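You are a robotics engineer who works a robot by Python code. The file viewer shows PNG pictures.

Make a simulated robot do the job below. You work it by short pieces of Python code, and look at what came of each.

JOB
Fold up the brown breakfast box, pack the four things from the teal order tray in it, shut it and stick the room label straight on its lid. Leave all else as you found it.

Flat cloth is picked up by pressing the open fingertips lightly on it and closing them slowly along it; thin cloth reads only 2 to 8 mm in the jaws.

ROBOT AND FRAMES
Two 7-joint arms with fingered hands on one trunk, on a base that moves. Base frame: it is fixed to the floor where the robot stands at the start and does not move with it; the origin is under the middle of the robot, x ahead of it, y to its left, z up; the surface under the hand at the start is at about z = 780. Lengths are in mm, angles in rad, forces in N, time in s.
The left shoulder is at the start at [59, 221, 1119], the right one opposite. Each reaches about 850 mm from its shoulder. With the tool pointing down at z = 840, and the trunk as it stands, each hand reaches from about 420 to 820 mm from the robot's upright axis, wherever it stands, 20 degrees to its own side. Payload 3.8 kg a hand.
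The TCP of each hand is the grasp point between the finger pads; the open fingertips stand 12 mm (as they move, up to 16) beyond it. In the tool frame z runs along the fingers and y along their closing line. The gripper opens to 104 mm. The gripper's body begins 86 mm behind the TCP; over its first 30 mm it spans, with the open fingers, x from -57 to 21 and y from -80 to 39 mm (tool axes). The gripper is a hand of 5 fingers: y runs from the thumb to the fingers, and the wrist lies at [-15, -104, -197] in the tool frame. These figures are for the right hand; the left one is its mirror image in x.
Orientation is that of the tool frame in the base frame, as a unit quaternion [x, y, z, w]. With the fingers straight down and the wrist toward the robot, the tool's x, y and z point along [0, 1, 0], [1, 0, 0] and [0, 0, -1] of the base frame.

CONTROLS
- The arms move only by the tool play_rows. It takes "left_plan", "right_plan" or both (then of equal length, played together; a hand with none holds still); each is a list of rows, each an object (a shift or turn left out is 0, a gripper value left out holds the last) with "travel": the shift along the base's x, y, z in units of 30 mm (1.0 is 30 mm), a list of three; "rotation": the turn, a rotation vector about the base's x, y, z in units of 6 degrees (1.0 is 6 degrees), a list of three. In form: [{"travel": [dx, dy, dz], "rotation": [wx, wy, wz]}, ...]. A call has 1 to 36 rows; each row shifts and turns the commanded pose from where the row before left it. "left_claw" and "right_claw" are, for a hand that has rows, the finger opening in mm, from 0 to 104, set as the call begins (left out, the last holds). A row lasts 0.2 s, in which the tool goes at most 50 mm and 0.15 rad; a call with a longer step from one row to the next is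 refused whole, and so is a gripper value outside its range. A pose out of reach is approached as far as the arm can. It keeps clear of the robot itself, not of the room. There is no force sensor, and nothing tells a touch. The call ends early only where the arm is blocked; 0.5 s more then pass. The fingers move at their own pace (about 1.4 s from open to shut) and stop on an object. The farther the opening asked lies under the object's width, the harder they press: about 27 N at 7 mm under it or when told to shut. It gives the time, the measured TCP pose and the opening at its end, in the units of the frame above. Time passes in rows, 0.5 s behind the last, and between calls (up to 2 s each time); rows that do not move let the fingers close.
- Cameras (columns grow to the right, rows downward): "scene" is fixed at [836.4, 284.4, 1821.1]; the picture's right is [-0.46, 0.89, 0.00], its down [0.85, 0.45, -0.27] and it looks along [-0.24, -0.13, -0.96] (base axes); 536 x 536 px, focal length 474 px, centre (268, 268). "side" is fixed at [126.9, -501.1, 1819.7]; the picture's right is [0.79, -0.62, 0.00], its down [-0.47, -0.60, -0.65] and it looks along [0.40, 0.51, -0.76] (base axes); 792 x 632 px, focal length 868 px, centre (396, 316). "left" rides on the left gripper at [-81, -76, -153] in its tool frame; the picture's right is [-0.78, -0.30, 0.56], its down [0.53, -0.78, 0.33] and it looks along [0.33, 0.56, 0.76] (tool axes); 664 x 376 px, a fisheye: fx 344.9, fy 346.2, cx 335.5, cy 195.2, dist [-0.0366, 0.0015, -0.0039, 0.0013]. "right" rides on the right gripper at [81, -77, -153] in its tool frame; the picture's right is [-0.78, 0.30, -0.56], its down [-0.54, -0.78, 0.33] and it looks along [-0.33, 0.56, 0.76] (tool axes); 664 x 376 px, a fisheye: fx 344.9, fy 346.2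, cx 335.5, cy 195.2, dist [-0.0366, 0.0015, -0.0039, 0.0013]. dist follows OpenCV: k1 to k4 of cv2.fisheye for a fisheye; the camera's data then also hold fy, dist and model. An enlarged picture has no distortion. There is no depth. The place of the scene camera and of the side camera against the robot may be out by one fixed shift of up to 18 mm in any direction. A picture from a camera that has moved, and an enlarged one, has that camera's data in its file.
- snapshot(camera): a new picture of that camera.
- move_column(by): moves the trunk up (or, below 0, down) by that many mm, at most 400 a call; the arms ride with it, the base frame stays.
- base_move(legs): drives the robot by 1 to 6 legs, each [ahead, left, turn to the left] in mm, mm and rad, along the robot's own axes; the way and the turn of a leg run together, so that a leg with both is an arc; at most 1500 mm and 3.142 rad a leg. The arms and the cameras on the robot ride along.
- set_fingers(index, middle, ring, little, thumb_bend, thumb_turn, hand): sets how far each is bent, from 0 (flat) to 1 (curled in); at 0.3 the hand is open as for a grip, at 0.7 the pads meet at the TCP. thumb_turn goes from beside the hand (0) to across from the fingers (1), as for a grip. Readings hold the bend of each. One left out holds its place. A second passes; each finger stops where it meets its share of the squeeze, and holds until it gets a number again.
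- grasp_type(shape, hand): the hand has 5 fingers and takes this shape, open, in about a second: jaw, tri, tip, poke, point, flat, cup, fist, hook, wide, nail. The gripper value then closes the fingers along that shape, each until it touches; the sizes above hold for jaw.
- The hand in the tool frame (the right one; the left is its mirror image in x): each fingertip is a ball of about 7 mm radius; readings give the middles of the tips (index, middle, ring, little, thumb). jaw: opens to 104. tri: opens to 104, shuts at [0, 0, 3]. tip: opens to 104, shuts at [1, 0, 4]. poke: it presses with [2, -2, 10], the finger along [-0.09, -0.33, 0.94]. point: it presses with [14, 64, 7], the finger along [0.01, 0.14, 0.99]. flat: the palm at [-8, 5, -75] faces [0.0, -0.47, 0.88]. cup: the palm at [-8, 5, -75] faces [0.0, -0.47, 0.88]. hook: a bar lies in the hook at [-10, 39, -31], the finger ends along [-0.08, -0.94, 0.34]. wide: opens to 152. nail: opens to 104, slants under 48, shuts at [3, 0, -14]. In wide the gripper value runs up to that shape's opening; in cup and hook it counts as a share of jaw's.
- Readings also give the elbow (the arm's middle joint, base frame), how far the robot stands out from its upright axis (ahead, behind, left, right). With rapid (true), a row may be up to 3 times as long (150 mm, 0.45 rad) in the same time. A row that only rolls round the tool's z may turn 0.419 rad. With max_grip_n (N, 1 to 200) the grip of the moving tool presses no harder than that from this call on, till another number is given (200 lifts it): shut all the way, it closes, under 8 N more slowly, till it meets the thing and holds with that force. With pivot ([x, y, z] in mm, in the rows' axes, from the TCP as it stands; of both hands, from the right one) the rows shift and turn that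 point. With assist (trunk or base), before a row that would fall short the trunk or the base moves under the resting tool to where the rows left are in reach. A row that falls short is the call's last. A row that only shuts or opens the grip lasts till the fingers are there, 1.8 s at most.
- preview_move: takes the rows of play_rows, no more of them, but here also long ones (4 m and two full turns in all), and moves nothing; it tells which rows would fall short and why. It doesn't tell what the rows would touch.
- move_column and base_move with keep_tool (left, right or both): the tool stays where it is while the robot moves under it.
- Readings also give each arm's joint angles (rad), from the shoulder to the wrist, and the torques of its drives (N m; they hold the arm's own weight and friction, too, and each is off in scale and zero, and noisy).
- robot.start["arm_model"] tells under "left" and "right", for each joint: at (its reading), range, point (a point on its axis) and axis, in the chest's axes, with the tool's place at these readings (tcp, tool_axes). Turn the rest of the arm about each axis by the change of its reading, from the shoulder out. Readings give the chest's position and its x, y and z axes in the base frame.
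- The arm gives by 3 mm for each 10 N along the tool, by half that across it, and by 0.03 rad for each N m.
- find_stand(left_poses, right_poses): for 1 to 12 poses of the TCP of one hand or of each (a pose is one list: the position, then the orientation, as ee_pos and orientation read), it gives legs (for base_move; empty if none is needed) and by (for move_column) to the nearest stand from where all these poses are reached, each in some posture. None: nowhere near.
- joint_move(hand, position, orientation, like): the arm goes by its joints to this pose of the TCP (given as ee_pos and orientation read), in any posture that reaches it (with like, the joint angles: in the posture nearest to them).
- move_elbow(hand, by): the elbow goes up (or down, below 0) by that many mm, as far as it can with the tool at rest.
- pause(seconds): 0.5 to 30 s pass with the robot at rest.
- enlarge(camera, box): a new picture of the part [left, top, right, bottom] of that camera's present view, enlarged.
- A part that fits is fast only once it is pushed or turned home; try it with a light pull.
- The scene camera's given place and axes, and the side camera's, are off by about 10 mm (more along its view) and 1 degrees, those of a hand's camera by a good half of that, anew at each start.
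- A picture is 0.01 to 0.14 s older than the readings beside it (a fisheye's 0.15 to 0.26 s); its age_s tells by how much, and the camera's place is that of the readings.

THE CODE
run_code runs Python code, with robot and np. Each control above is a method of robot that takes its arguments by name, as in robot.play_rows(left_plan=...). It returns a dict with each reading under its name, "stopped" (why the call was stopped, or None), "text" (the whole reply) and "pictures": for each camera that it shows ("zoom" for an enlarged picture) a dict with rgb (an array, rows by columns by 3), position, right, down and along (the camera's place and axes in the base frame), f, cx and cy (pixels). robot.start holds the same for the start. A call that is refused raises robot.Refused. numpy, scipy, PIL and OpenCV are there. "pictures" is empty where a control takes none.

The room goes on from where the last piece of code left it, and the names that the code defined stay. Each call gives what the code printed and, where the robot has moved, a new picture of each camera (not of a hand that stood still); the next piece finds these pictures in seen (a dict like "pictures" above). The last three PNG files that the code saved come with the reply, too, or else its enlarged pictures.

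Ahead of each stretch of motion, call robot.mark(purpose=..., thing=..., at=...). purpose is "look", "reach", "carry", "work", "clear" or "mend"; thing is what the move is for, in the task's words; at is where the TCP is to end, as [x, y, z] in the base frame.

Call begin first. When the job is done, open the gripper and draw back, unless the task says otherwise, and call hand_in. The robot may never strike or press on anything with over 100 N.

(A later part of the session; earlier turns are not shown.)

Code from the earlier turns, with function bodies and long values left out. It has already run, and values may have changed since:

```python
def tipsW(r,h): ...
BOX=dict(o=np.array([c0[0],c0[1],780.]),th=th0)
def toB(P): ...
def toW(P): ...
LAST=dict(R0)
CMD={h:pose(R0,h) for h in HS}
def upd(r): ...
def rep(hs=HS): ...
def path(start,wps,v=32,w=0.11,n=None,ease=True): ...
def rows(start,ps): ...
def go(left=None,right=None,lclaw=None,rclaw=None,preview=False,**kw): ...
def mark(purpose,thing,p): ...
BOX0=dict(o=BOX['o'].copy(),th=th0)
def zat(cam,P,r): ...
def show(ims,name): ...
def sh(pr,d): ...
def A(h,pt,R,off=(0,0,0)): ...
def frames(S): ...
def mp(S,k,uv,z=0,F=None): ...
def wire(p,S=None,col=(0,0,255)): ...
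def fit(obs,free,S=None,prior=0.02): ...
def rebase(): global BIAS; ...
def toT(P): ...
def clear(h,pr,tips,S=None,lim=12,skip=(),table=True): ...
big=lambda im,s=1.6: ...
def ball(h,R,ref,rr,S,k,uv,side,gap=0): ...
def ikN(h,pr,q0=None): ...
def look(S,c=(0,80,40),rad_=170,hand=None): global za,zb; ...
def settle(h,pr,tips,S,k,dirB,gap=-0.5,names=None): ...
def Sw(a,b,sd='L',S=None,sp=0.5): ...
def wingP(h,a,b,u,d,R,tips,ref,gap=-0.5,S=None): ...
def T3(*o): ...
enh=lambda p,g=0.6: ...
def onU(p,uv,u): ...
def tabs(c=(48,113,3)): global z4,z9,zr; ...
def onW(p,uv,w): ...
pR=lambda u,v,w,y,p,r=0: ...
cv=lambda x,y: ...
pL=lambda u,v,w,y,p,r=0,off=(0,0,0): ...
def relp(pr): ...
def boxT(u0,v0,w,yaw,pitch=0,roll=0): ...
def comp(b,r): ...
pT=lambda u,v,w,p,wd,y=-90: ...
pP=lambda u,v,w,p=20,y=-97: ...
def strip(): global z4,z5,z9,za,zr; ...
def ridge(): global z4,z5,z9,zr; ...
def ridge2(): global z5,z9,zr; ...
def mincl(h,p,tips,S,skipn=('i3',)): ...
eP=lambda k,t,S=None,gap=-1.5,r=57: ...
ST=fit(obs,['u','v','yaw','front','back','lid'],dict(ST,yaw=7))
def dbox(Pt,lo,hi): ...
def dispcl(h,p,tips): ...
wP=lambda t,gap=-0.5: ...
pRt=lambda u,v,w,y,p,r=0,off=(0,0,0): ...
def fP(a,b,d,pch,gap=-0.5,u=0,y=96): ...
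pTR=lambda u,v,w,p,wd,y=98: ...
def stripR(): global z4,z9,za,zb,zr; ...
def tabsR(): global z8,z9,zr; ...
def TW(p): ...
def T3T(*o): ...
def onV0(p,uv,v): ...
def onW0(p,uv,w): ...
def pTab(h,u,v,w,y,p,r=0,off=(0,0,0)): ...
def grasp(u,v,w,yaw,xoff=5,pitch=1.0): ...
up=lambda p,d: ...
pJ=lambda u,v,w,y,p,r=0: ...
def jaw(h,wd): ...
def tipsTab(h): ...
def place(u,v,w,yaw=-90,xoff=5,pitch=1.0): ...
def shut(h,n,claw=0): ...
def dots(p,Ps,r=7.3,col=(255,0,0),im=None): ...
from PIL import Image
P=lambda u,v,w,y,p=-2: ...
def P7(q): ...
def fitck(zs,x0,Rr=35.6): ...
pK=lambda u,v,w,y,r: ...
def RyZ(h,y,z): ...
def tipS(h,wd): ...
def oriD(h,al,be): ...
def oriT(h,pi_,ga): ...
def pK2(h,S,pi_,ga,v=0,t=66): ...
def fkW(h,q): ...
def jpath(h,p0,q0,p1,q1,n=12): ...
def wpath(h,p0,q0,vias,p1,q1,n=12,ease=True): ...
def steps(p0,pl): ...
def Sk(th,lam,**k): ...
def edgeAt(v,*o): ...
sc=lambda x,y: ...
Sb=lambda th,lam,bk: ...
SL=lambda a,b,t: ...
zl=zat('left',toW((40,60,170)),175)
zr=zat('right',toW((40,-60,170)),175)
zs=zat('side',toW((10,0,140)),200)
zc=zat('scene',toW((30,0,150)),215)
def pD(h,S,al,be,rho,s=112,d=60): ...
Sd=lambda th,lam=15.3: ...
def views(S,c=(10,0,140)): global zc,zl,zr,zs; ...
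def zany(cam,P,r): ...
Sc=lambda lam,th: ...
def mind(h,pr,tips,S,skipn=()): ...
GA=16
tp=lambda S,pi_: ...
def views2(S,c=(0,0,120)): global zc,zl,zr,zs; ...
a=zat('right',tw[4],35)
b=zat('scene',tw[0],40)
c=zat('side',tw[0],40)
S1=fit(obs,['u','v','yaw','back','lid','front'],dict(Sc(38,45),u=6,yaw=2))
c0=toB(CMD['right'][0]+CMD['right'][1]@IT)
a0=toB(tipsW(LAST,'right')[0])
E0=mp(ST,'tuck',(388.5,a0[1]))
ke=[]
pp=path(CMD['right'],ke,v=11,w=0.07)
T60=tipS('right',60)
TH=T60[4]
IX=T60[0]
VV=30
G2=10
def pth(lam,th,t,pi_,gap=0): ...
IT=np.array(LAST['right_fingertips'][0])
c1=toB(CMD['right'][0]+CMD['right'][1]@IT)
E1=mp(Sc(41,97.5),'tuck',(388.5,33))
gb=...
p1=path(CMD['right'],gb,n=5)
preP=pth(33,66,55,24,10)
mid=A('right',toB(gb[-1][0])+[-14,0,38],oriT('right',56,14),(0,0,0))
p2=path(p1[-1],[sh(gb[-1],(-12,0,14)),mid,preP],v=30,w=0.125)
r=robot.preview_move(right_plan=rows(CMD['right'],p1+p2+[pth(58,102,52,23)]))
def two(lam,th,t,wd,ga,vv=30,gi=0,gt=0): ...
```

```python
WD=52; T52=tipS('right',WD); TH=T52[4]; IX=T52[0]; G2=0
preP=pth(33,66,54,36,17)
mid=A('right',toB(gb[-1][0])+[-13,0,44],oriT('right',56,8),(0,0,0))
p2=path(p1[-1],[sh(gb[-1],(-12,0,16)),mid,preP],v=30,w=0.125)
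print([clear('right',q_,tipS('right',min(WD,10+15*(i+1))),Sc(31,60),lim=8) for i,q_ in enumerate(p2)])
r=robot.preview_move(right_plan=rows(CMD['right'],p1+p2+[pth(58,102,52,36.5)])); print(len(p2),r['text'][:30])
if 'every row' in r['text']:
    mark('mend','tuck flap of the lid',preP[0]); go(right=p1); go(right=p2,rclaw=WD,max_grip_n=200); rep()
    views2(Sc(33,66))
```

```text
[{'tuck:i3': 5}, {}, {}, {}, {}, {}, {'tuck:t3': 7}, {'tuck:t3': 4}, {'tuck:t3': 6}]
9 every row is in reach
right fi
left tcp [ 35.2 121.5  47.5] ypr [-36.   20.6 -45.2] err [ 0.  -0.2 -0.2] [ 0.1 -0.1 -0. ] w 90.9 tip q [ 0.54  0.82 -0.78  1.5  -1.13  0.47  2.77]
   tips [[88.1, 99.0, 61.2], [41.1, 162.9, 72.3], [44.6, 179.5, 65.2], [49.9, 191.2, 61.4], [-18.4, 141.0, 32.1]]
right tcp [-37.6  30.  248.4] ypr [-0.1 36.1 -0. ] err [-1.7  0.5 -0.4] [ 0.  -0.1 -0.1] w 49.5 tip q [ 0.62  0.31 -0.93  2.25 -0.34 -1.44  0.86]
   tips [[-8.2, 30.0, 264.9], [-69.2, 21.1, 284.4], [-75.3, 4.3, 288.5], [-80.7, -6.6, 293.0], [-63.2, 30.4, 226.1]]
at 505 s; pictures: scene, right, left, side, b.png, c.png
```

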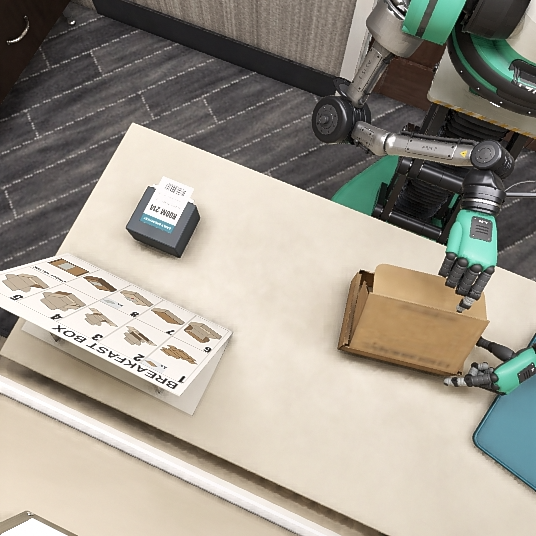

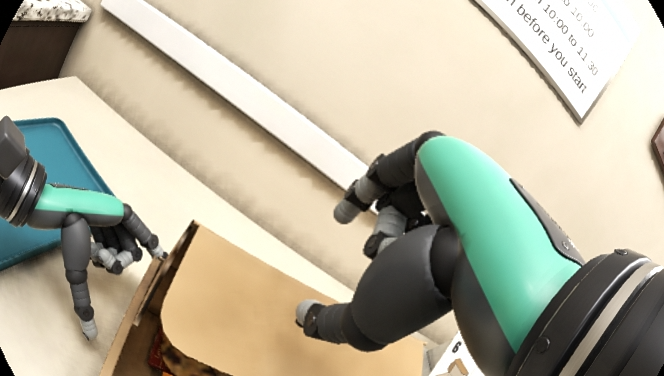

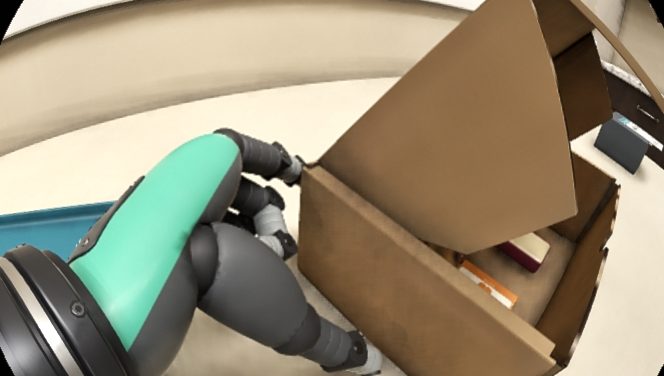

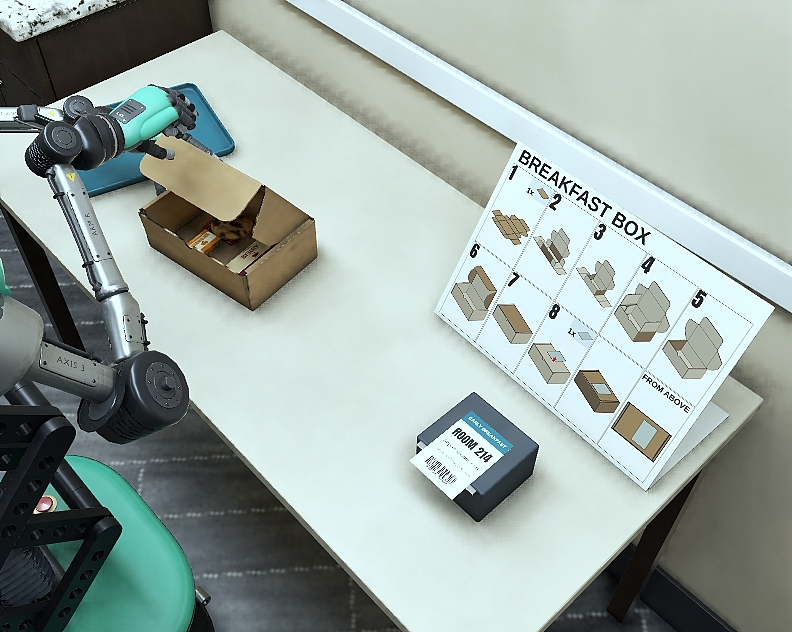

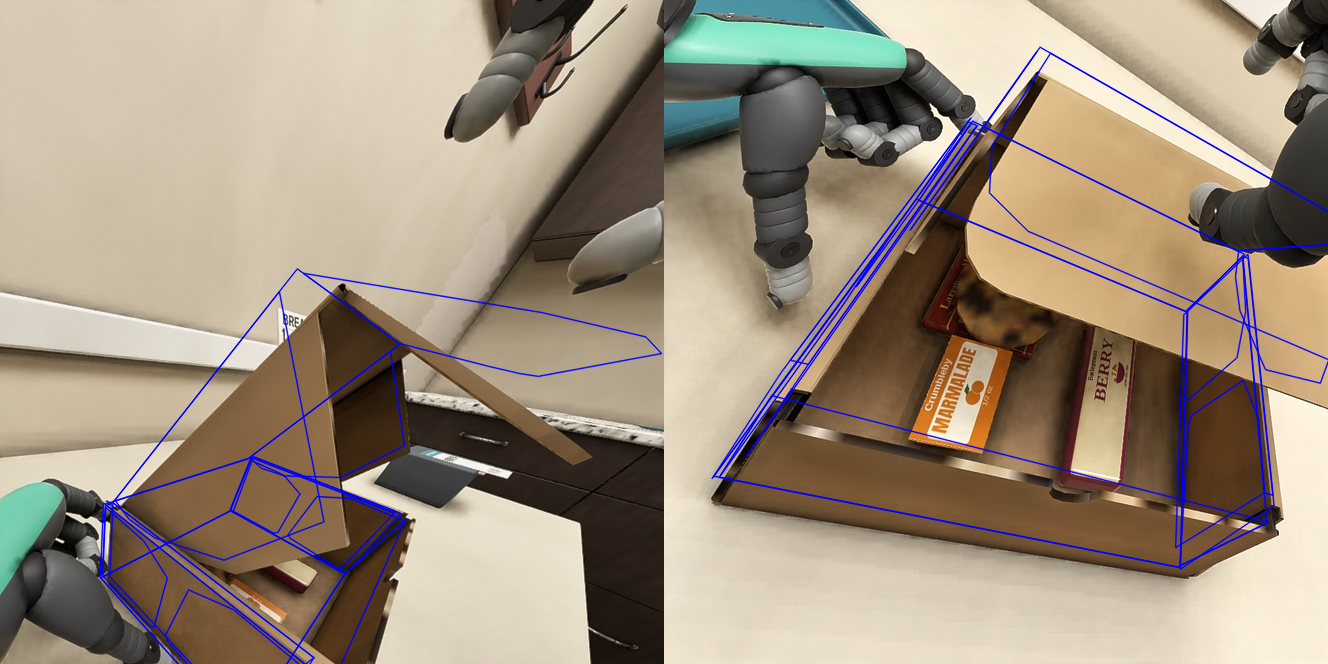

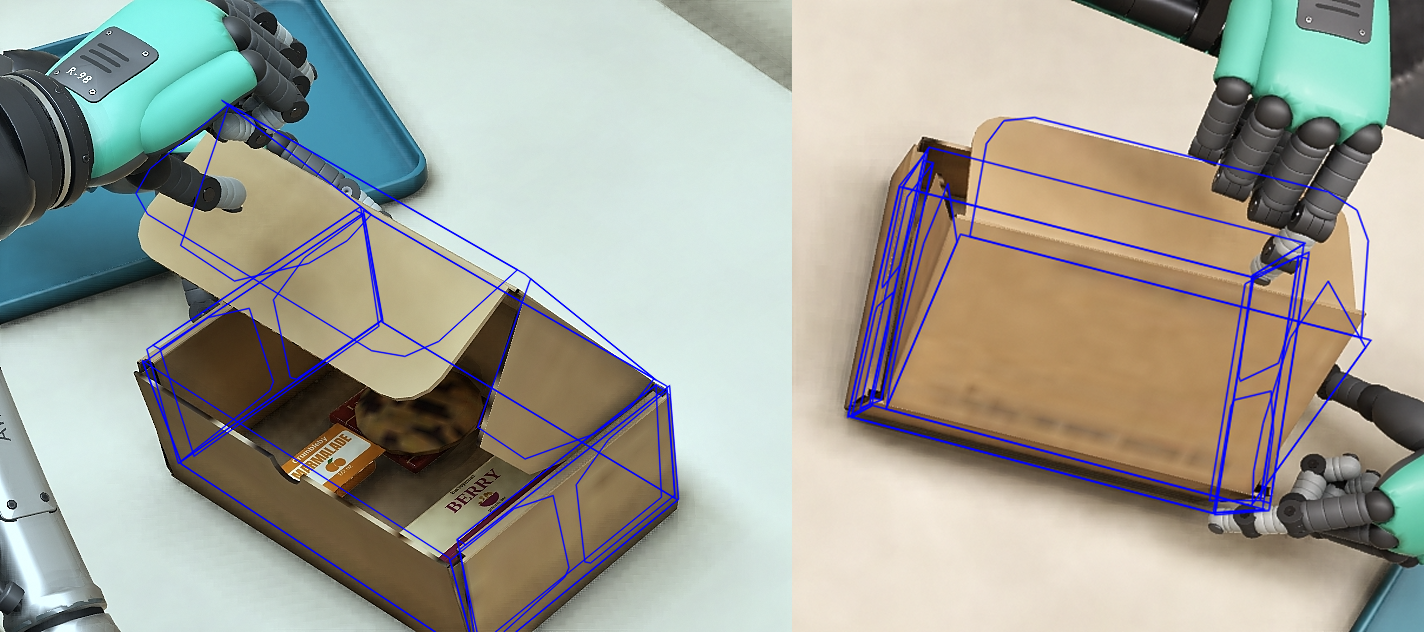

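```python
obs=[(zs,(519,293),'lid',(311,-108)),(zs,(136,373),'front',(-159.8,116)),(zs,(171,474),'bot',(-78,118)),(zs,(482,444),'dustR',(278,-182)),(zs,(678,500),'bot',(78,-118)),
(zc,sc(958,215),'lid',(311,-108)),(zc,sc(1364,316),'lid',(311,108)),(zc,sc(919,138),'front',(-159.8,-116)),(zc,sc(845,409),'bot',(78,-118)),
(zl,(341,285),'lid',(311,108)),(zl,(348,545),'dustL',(278,182)),(zl,(233,572),'dustL',(228,182)),(zl,(414,521),'front',(-159.8,-116)),(zl,(108,503),'sideL',(78.2,203)),
(zr,(376,72),'lid',(311,108)),(zr,(49,497),'front',(-159.8,116)),(zr,(614,534),'front',(-159.8,-116)),(zr,(527,577),'bot',(-78,-118))]
S1=fit(obs,['u','v','yaw','back','lid','front'],dict(Sc(37,78),u=-4))
E=edgeAt(0,(zr,(330,285),(664,408)),(zs,(165,265),(385,395)),(zc,sc(1010,118),sc(1185,158))); print('edge',E)
ths=np.arange(50,100,0.5); S1['tuck']=float(ths[np.argmin([np.linalg.norm((mp(dict(S1,tuck=t),'tuck',(388.5,0))-E)[[0,2]]) for t in ths])]); print(S1['tuck'],mp(S1,'tuck',(388.5,0)).round(1))
print('front top',edgeAt(0,(zr,(110,425),(590,520)),(zs,(170,393),(430,552)),(zc,sc(919,138),sc(968,151))))
show([wire(zl,S1),wire(zr,S1)],'b.png')
```

```text
{'u': -5.1, 'v': -3.7, 'yaw': 1.3, 'back': 89.0, 'lid': 36.8, 'front': 83.8} err [ 0.7  1.5  1.7  1.3  1.6  3.2  0.8  1.3  1.8  0.8  0.9  1.8  1.4  3.5  2.3 15.8  1.   2.2]
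edge [-85.3   0.  177.4]
76.0 [-85.8  -5.6 177.2]
front top [-87.4   0.   80. ]
at 505 s; pictures: b.png
```

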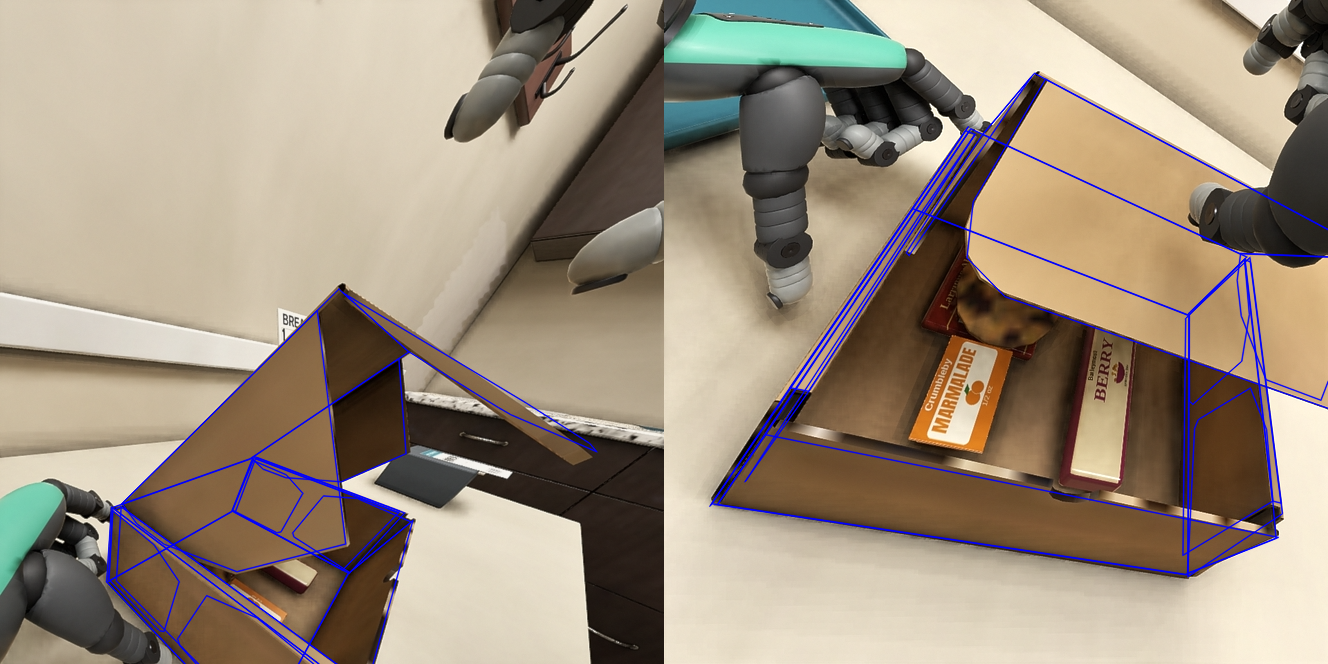

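```python
ST.update(S1); rebase()
TH=np.array(LAST['right_fingertips'][4]); IX=np.array(LAST['right_fingertips'][0]); print(TH,IX); VV=33
kp=[sh(pth(lam,th,t,36.5,g),(du,0,dw)) for lam,th,t,g,du,dw in [(36,76,54,2,0,0),(41,86,53,0,2,-1),(48,95,52,0,5,-1),(53,98,52,0,6.5,-1),(57,99,52,0,7,-1.5)]]
pp=path(CMD['right'],kp,v=13,w=0.07)
r=robot.preview_move(right_plan=rows(CMD['right'],pp)); print(len(pp),r['text'][:30])
if 'every row' in r['text']:
    mark('work','tuck flap of the lid',kp[-1][0]); go(right=pp); rep()
    views2(dict(Sc(56,99),u=4),(0,0,100))
```

```text
[  0.4 -33.8   2.9] [ 0.  33.5  4. ]
12 every row is in reach
right fi
left tcp [ 43.3 125.2  47.8] ypr [-37.   20.6 -45.3] err [0.  0.7 0.1] [ 0.  -0.1  0.3] w 90.9 tip q [ 0.54  0.82 -0.78  1.5  -1.13  0.47  2.77]
   tips [[88.1, 102.2, 59.9], [49.9, 166.5, 72.6], [53.6, 183.0, 65.4], [59.2, 194.6, 61.6], [-10.1, 145.6, 32.5]]
right tcp [-45.7  34.1 142.8] ypr [ 0.2 36.7  0.1] err [-2.5  1.5 -0. ] [ 0.1 -0.2  0.2] w 50.6 tip q [ 0.44  0.44 -1.03  2.15 -0.55 -1.19  1.07]
   tips [[-17.7, 35.6, 158.8], [-77.5, 25.0, 178.5], [-85.0, 8.7, 183.0], [-89.0, -2.8, 186.9], [-70.4, 34.8, 120.4]]
at 514 s; pictures: scene, right, side, b.png, c.png
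```

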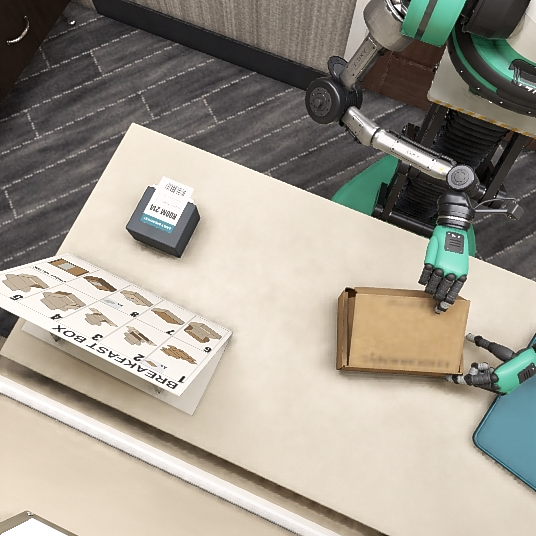

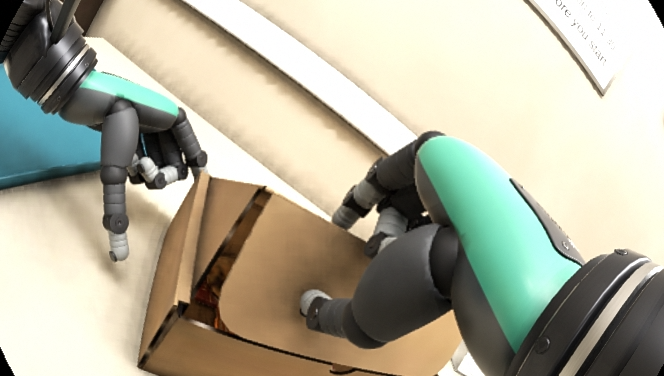

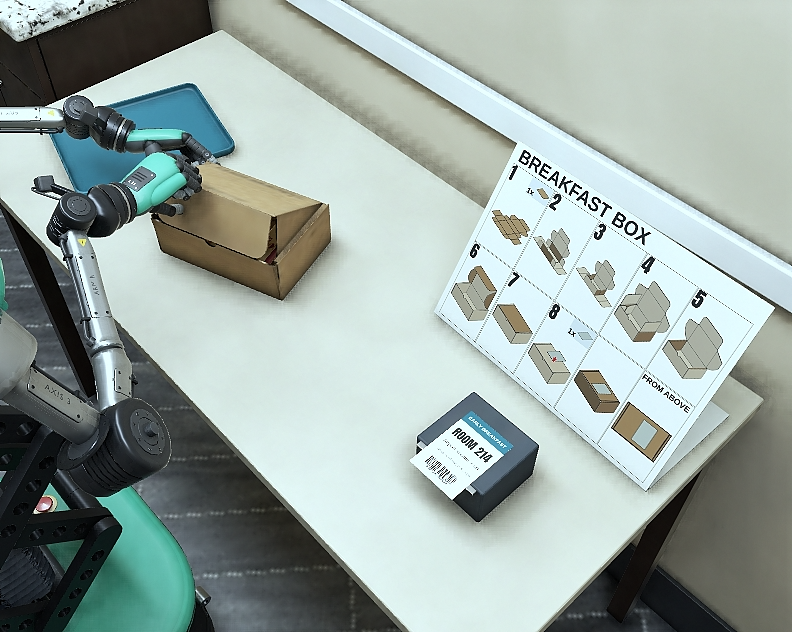

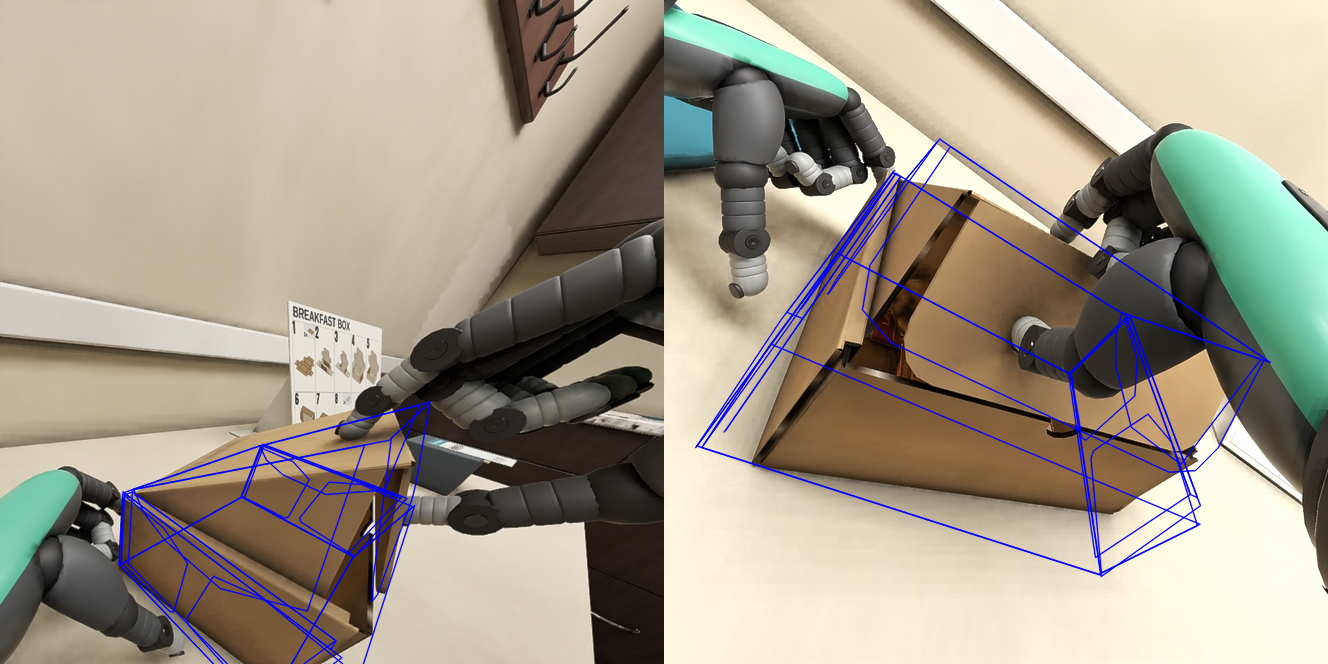

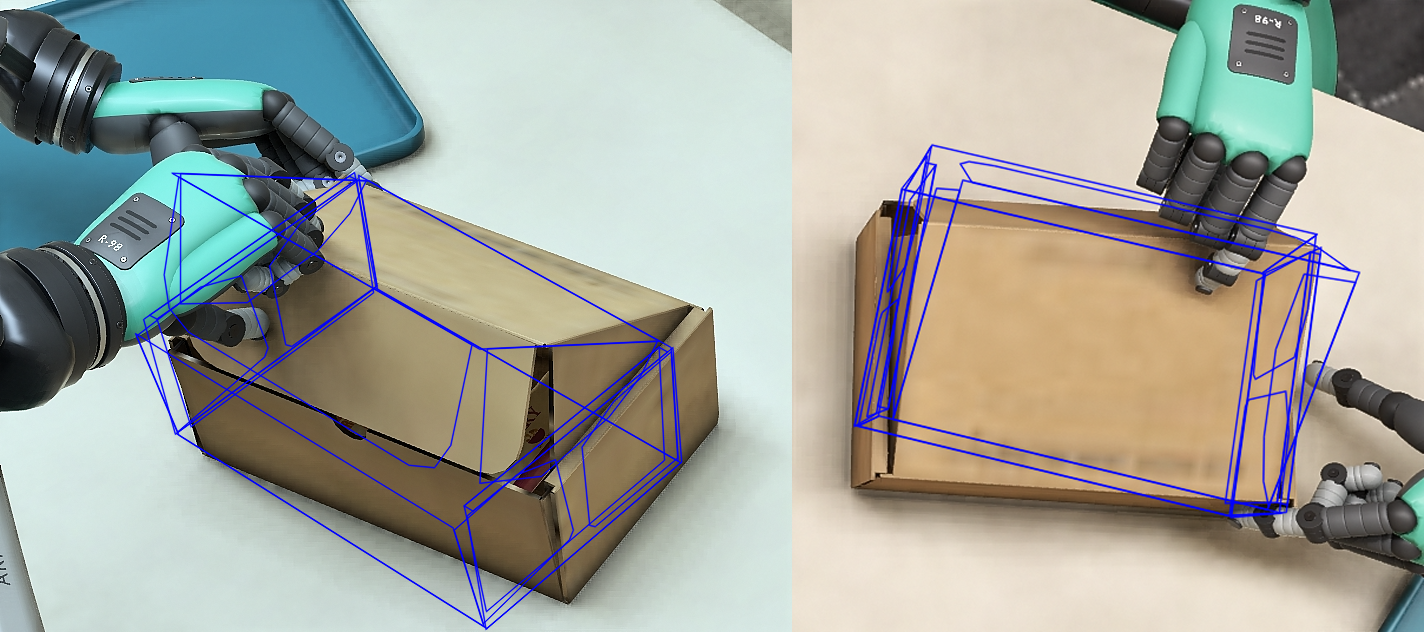

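```python
obs=[(zs,(541,345),'lid',(311,-108)),(zs,(569,603),'bot',(-78,-118)),(zs,(720,417),'bot',(78,-118)),(zs,(202,453),'bot',(-78,118)),(zs,(169,345),'front',(-159.8,116)),(zs,(714,309),'sideR',(78.2,-203)),
(zc,sc(918,224),'lid',(311,-108)),(zc,sc(851,487),'bot',(78,-118)),(zc,sc(884,201),'front',(-159.8,-116)),(zc,sc(1293,505),'sideL',(78.2,203)),(zc,sc(1322,250),'lid',(311,108)),
(zr,(305,190),'lid',(311,108)),(zr,(177,365),'front',(-159.8,116)),(zr,(88,464),'bot',(-78,118)),(zr,(451,512),'bot',(-78,-118)),(zr,(531,460),'front',(-159.8,-116)),
(zl,(411,463),'lid',(311,108)),(zl,(127,495),'sideL',(78.2,203)),(zl,(372,634),'front',(-159.8,116))]
S1=fit(obs,['u','v','yaw','back','lid','front'],dict(Sc(60,92),u=25,v=-15,yaw=12))
ST.update(S1); rebase()
E=edgeAt(0,(zr,(275,392),(500,452)),(zs,(215,368),(480,473))); print('edge',E)
print('front top',edgeAt(0,(zr,(215,378),(520,461)),(zs,(195,358),(510,488))))
ths=np.arange(70,110,0.5); ST['tuck']=float(ths[np.argmin([np.linalg.norm((mp(dict(ST,tuck=t),'tuck',(388.5,0))-E)[[0,2]]) for t in ths])]); print(ST['tuck'],mp(ST,'tuck',(388.5,0)).round(1),mp(ST,'front',(-159.8,0)).round(1))
rep(); print(boxT() if callable(boxT) else boxT)
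a=zany('left',toW((-82,80,88)),40); b=zat('side',toW((-82,-90,88)),45); c=zany('right',toW((-82,90,88)),40)
show([a,c],'a.png'); show([b],'b.png'); show([wire(zs),big(wire(zc),632/536)],'c.png')
```

```text
{'u': 22.2, 'v': -9.1, 'yaw': 9.8, 'back': 92.5, 'lid': 56.9, 'front': 85.6} err [2.1 1.4 2.8 1.1 2.9 3.1 0.9 0.3 1.2 1.9 2.3 0.2 0.6 1.  2.9 0.4 0.9 3.6 1.9]
edge [-78.6   0.   76.6]
front top [-56.8   0.   47.8]
105.0 [-76.1   0.   85.7] [-83.9   0.   82.9]
left tcp [ 43.6 128.8  47.8] ypr [-46.8  20.6 -45.3] err [0.2 0.7 0.1] [ 0.  -0.1  0.3] w 90.9 tip q [ 0.54  0.82 -0.78  1.5  -1.13  0.47  2.77]
   tips [[83.9, 98.4, 59.9], [57.2, 168.3, 72.6], [63.7, 183.9, 65.4], [71.1, 194.5, 61.6], [-5.4, 157.9, 32.5]]
right tcp [-59.5  54.2 142.8] ypr [-9.6 36.7  0.1] err [-2.2  1.9 -0. ] [ 0.1 -0.2  0.2] w 50.6 tip q [ 0.44  0.44 -1.03  2.15 -0.55 -1.19  1.07]
   tips [[-31.7, 50.9, 158.8], [-92.4, 50.6, 178.5], [-102.6, 35.8, 183.0], [-108.5, 25.2, 186.9], [-83.7, 59.0, 120.4]]
Traceback (most recent call last):
  File "code296", line 10, in <module>
    rep(); print(boxT() if callable(boxT) else boxT)
                 ~~~~^^
TypeError: boxT() missing 4 required positional arguments: 'u0', 'v0', 'w', and 'yaw'
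at 514 s; pictures: none, as the robot has not moved
```

```python
ST['tuck']=94
print(toT(BOX['o']).round(1),np.degrees(BOX['th']-BOX0['th']).round(1))
a=zany('left',toW((-82,80,88)),40); b=zat('side',toW((-82,-90,88)),45); c=zany('right',toW((-82,90,88)),40)
show([a,c],'a.png'); show([b],'b.png'); show([wire(a),wire(c)],'c.png')
```

```text
[33.4 95.   0. ] 19.6
at 518 s; pictures: a.png, b.png, c.png
```

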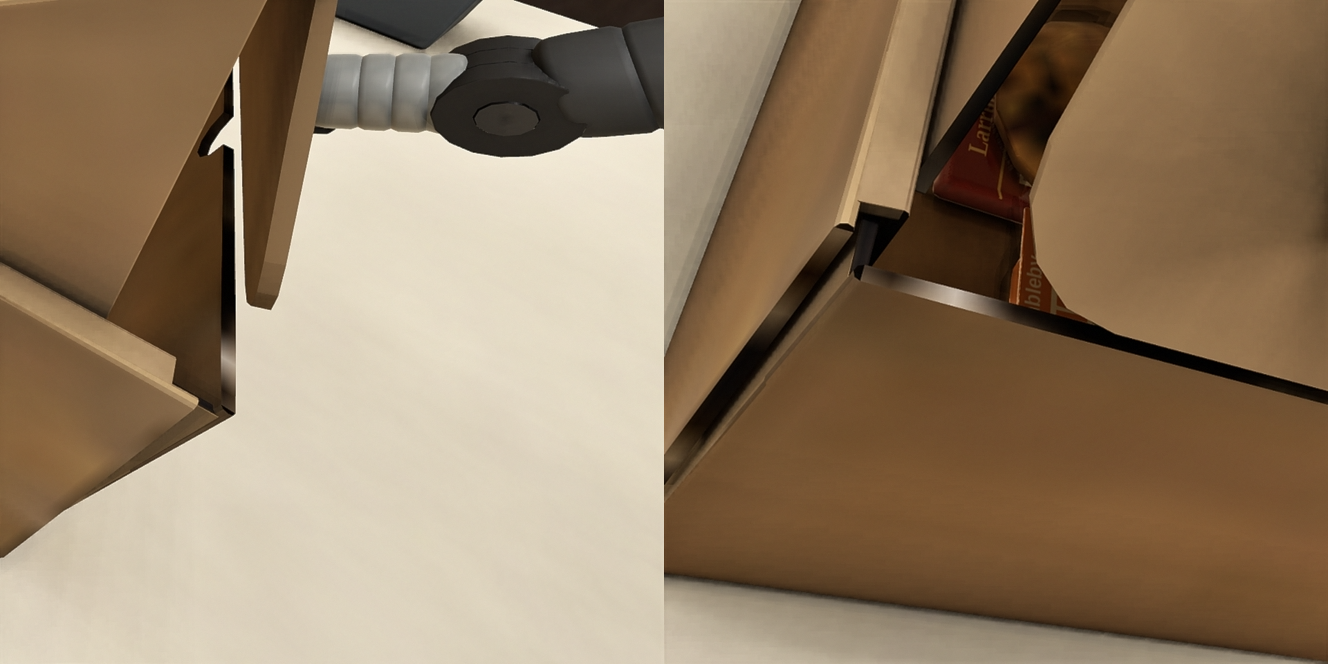

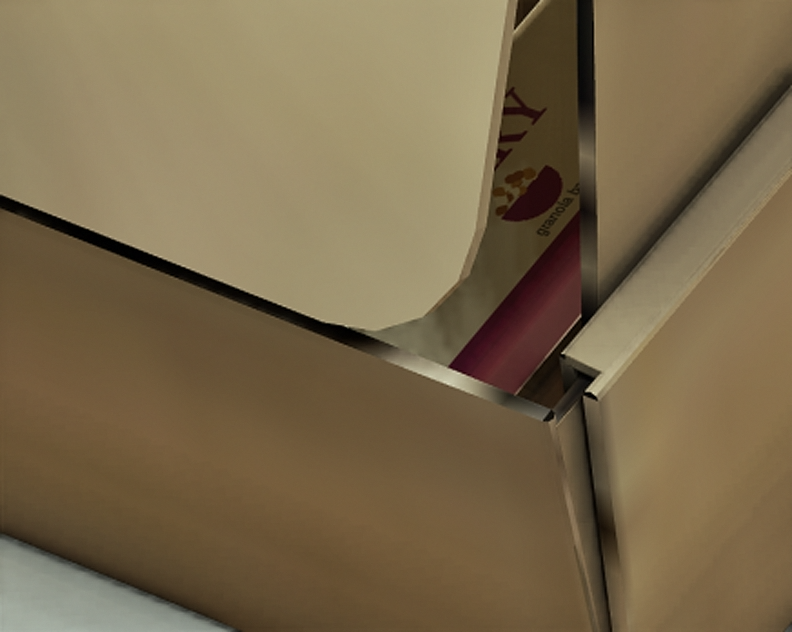

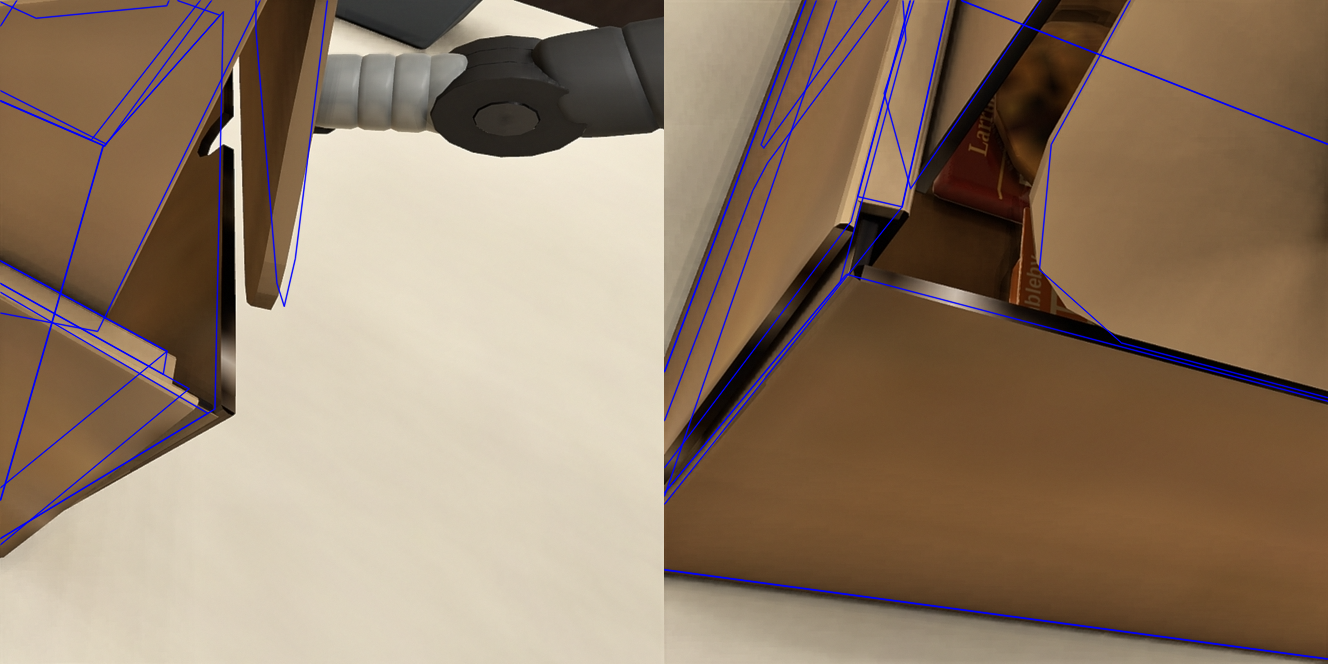

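```python
print('cams',toB(a['position']).round(0),toB(c['position']).round(0))
print('front outer top',edgeAt(60,(a,(234,150),(235,410)),(c,(201,283),(664,405))),'front inner top',edgeAt(60,(a,(222,150),(222,400)),(c,(201,268),(420,325))))
print('tuck inner bottom (left cam) with outer bottom (right cam)',edgeAt(60,(a,(241,60),(246,280)),(c,(450,333),(664,390))))
print([ (t,mp(dict(ST,tuck=t),'tuck',(388.5,60)).round(1).tolist()) for t in (94,96,98,100)])
print(LAST['left_fingertips'][0]); upd(robot.snapshot(camera='scene')) if False else None
d=zat('scene',toW((78,110,70)),50)
```

```text
cams [-28. 236. 186.] [-199.  157.  224.]
front outer top [-86.2  60.   84.8] front inner top [-83.5  60.   85. ]
tuck inner bottom (left cam) with outer bottom (right cam) [-86.4  60.   88.2]
[(94, [-90.0, 60.0, 91.1]), (96, [-87.6, 60.0, 89.9]), (98, [-85.1, 60.0, 88.8]), (100, [-82.6, 60.0, 87.8])]
[-2.6, 51.6, 3.8]
at 520 s; pictures: 1165_zoom.png
```

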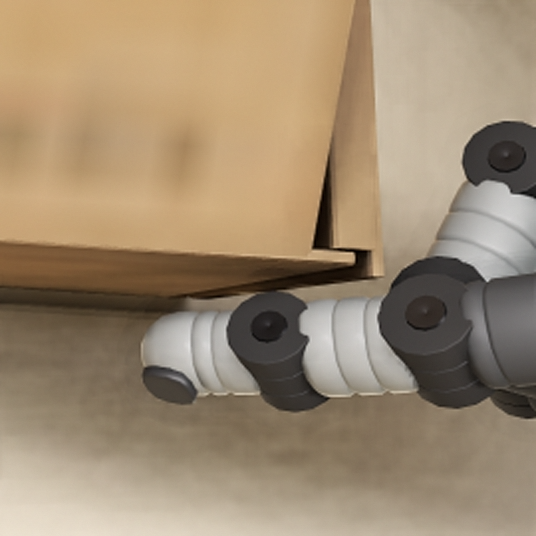

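```python
c0=CMD['right']
go(right=[sh(c0,(1.5,0.5,1.2)),sh(c0,(4,1.3,1.5)),sh(c0,(6.3,2,1))]); rep(['right'])
a=zany('left',toW((-82,80,88)),40); c=zany('right',toW((-82,90,88)),40); d=zat('scene',toW((0,0,100)),170)
show([a,c],'a.png'); show([big(wire(d),1.3)],'b.png')
```

```text
right tcp [-51.9  55.7 144.2] ypr [-9.6 36.6  0. ] err [-0.9  1.5  0.4] [ 0.  -0.1  0.2] w 50.3 tip q [ 0.45  0.42 -1.03  2.13 -0.54 -1.19  1.06]
   tips [[-23.7, 50.7, 159.4], [-84.6, 52.7, 179.4], [-93.6, 37.1, 185.0], [-101.0, 26.9, 188.8], [-77.1, 59.3, 121.6]]
at 526 s; pictures: scene, right, side, a.png, b.png
```

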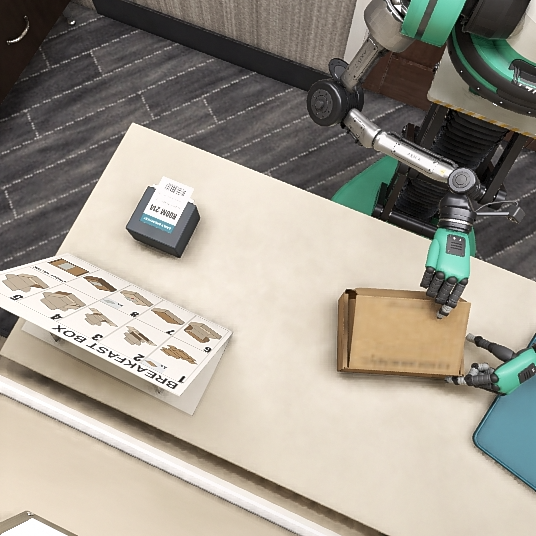

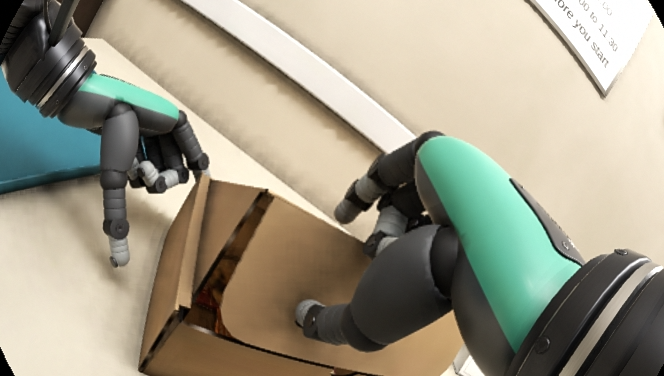

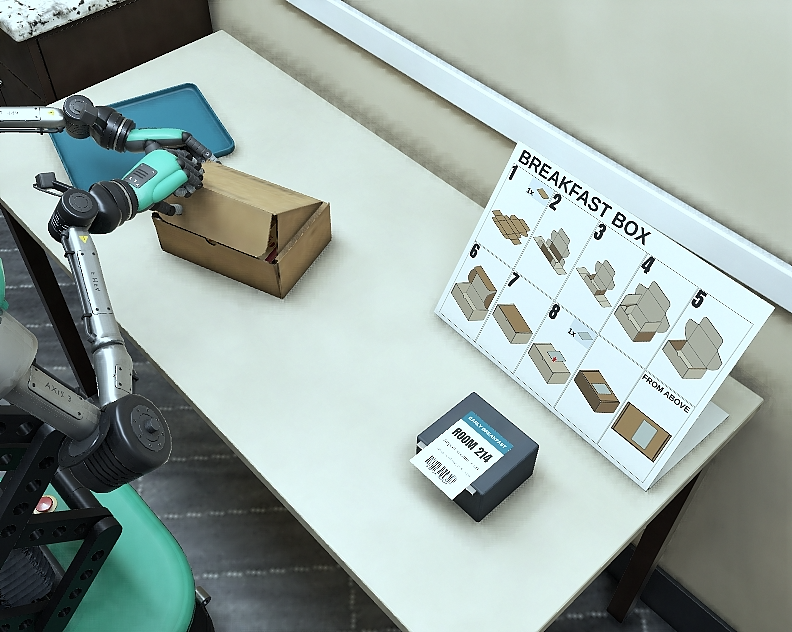

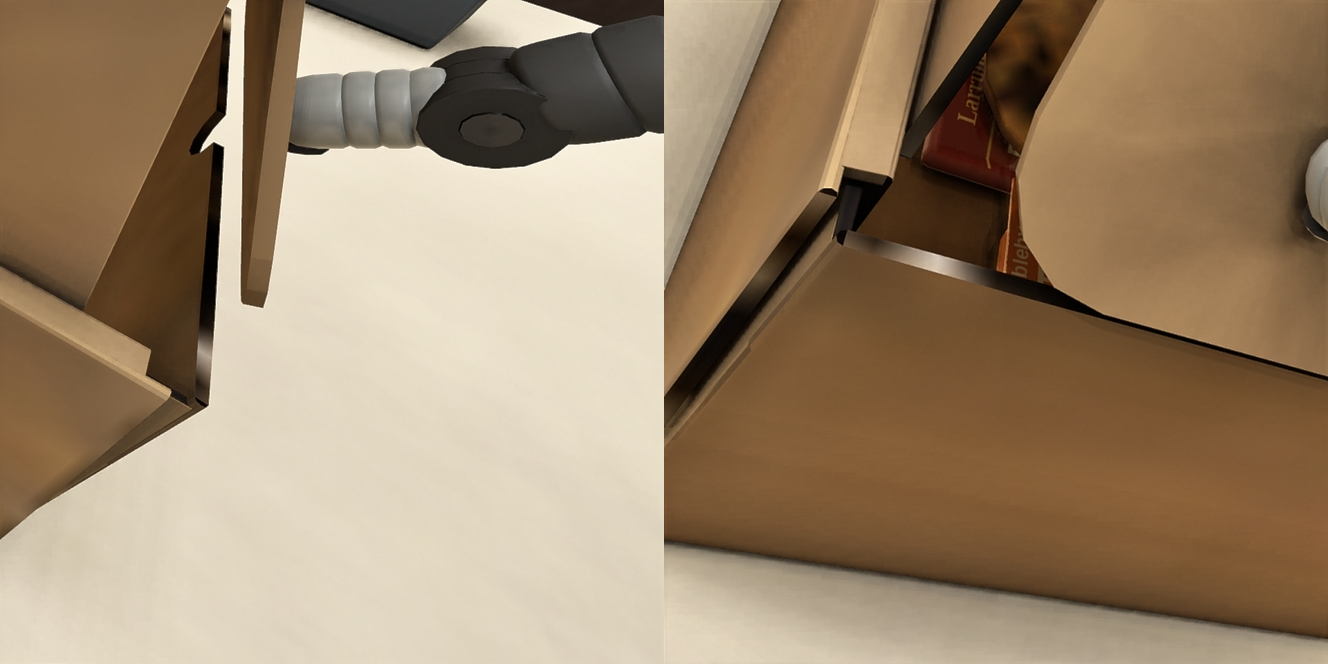

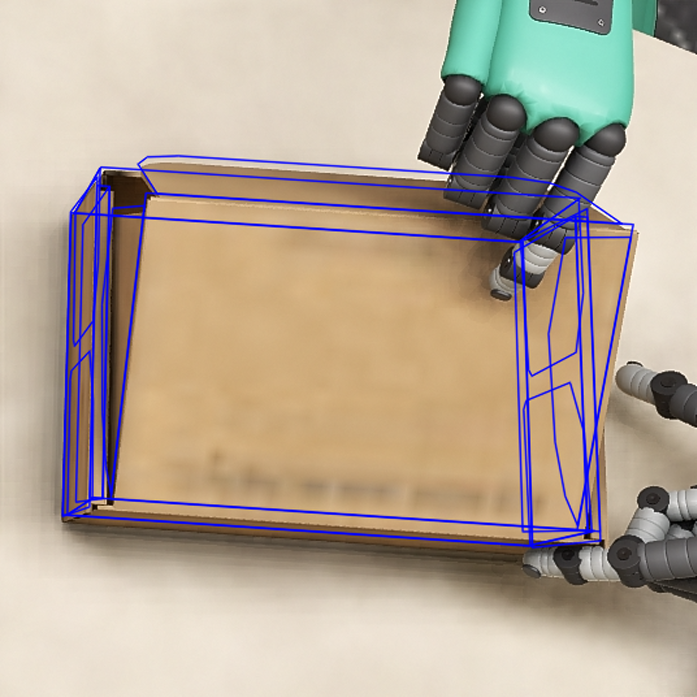

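```python
print('front outer top',edgeAt(60,(a,(224,150),(209,400)),(c,(182,247),(440,318))),edgeAt(-20,(a,(224,150),(209,400)),(c,(182,247),(440,318))))
print('tuck inner bottom / outer bottom',edgeAt(60,(a,(243,60),(241,280)),(c,(445,316),(664,375))),edgeAt(-20,(a,(243,60),(241,280)),(c,(445,316),(664,375))))
zl=zany('left',toW((-10,60,120)),150); zr=zany('right',toW((-30,30,120)),130); zs=zat('side',toW((0,0,100)),170)
show([zl,zr],'a.png'); show([zs],'b.png')
r=robot.snapshot(camera='left'); print([k for k in r.keys()][:8]); print(r.get('left_fingertips'),r.get('right_fingertips'))
```

```text
front outer top [-81.6  60.   86.1] [-82.9 -20.   86. ]
tuck inner bottom / outer bottom [-84.   60.   89.8] [-84.9 -20.   90. ]
['stopped', 'text', 'taken', 'pictures']
None None
at 532 s; pictures: a.png, b.png
```

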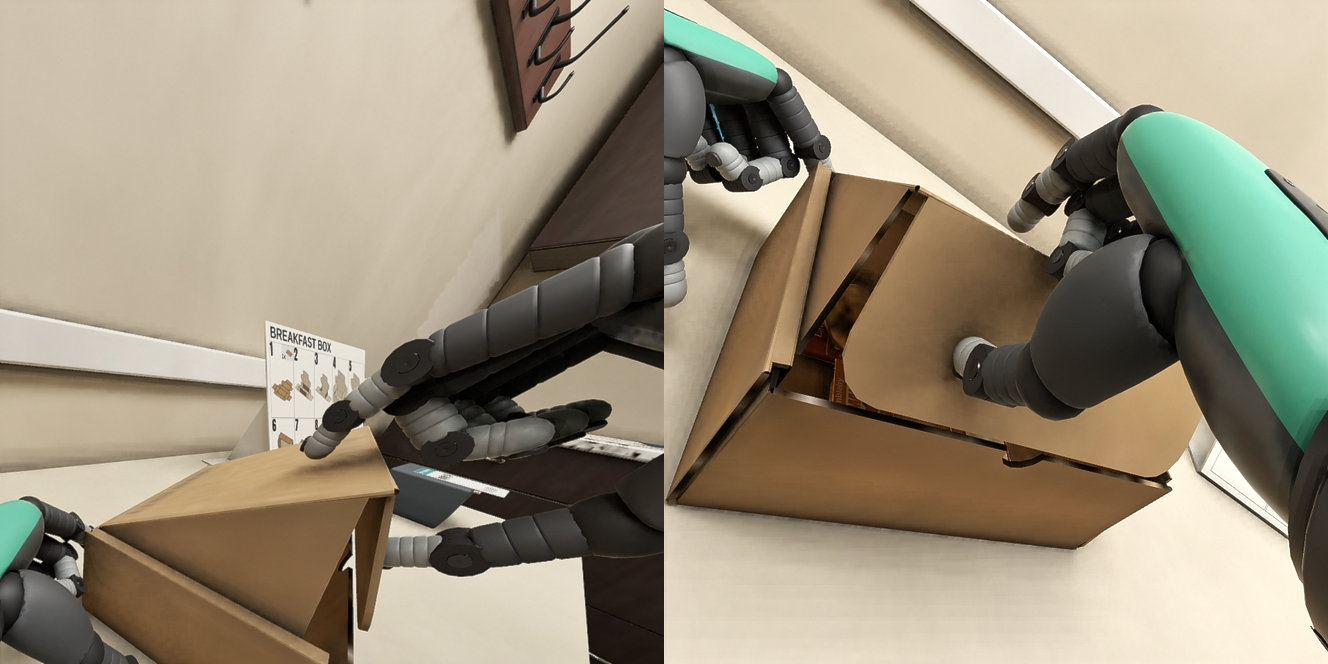

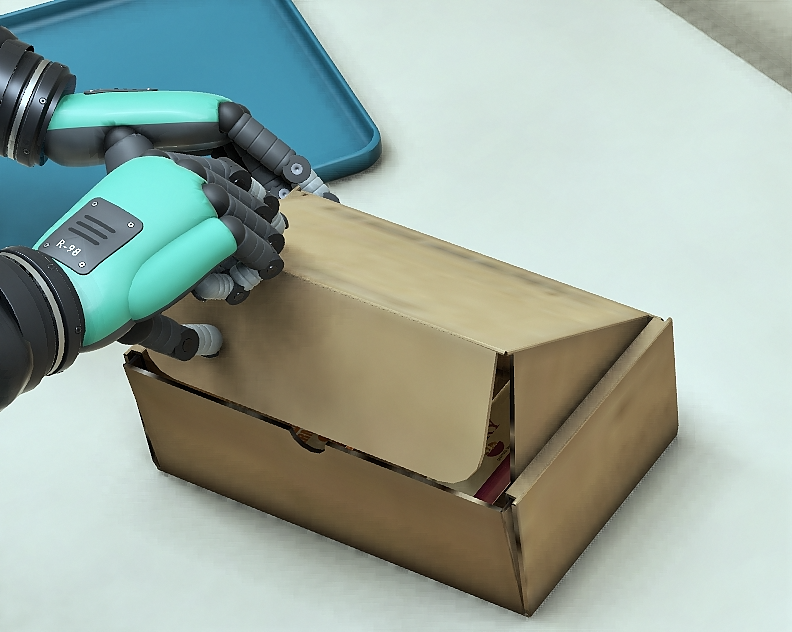

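```python
a=zany('left',toW((-82,80,88)),40); c=zany('right',toW((-82,90,88)),40); d=zat('scene',toW((78,110,70)),50)
show([a,c],'a.png'); show([d],'b.png')
```

```text
at 536 s; pictures: a.png, b.png
```

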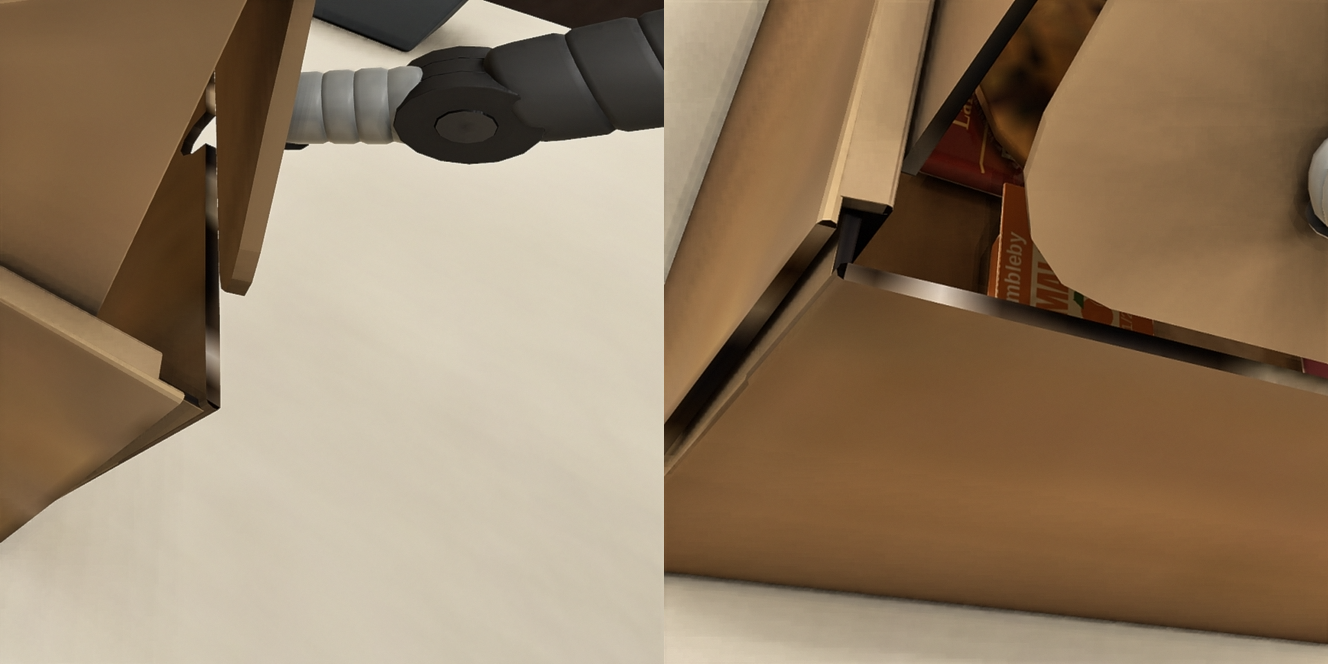

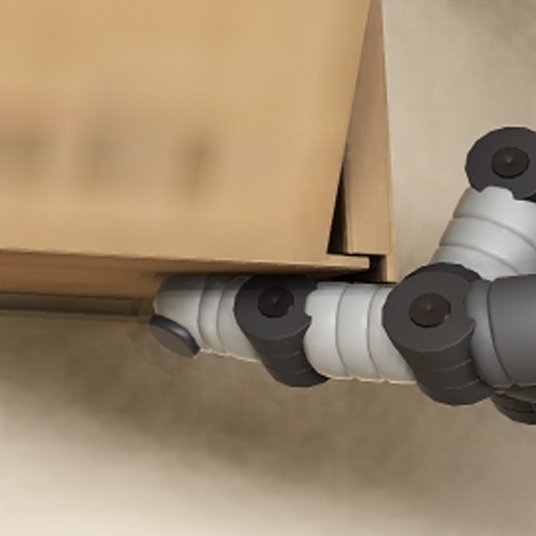

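```python
print('front outer top',edgeAt(60,(a,(216,150),(219,400)),(c,(180,277),(664,395))),edgeAt(-20,(a,(216,150),(219,400)),(c,(180,277),(664,395))))
print('tuck inner bottom / outer bottom',edgeAt(60,(a,(216,100),(221,280)),(c,(436,306),(664,361))),edgeAt(-20,(a,(216,100),(221,280)),(c,(436,306),(664,361))))
ims=[]
for i in range(3):
    ims.append(np.asarray(zany('left',toW((-82,80,88)),40)['rgb'])[0:450,100:400])
Image.fromarray(np.hstack(ims).astype(np.uint8)).save('/tmp/a.png')
```

```text
front outer top [-83.5  60.   84.3] [-83.1 -20.   84.1]
tuck inner bottom / outer bottom [-81.4  60.   88.7] [-80.2 -20.   89.3]
at 540 s; pictures: a.png
```

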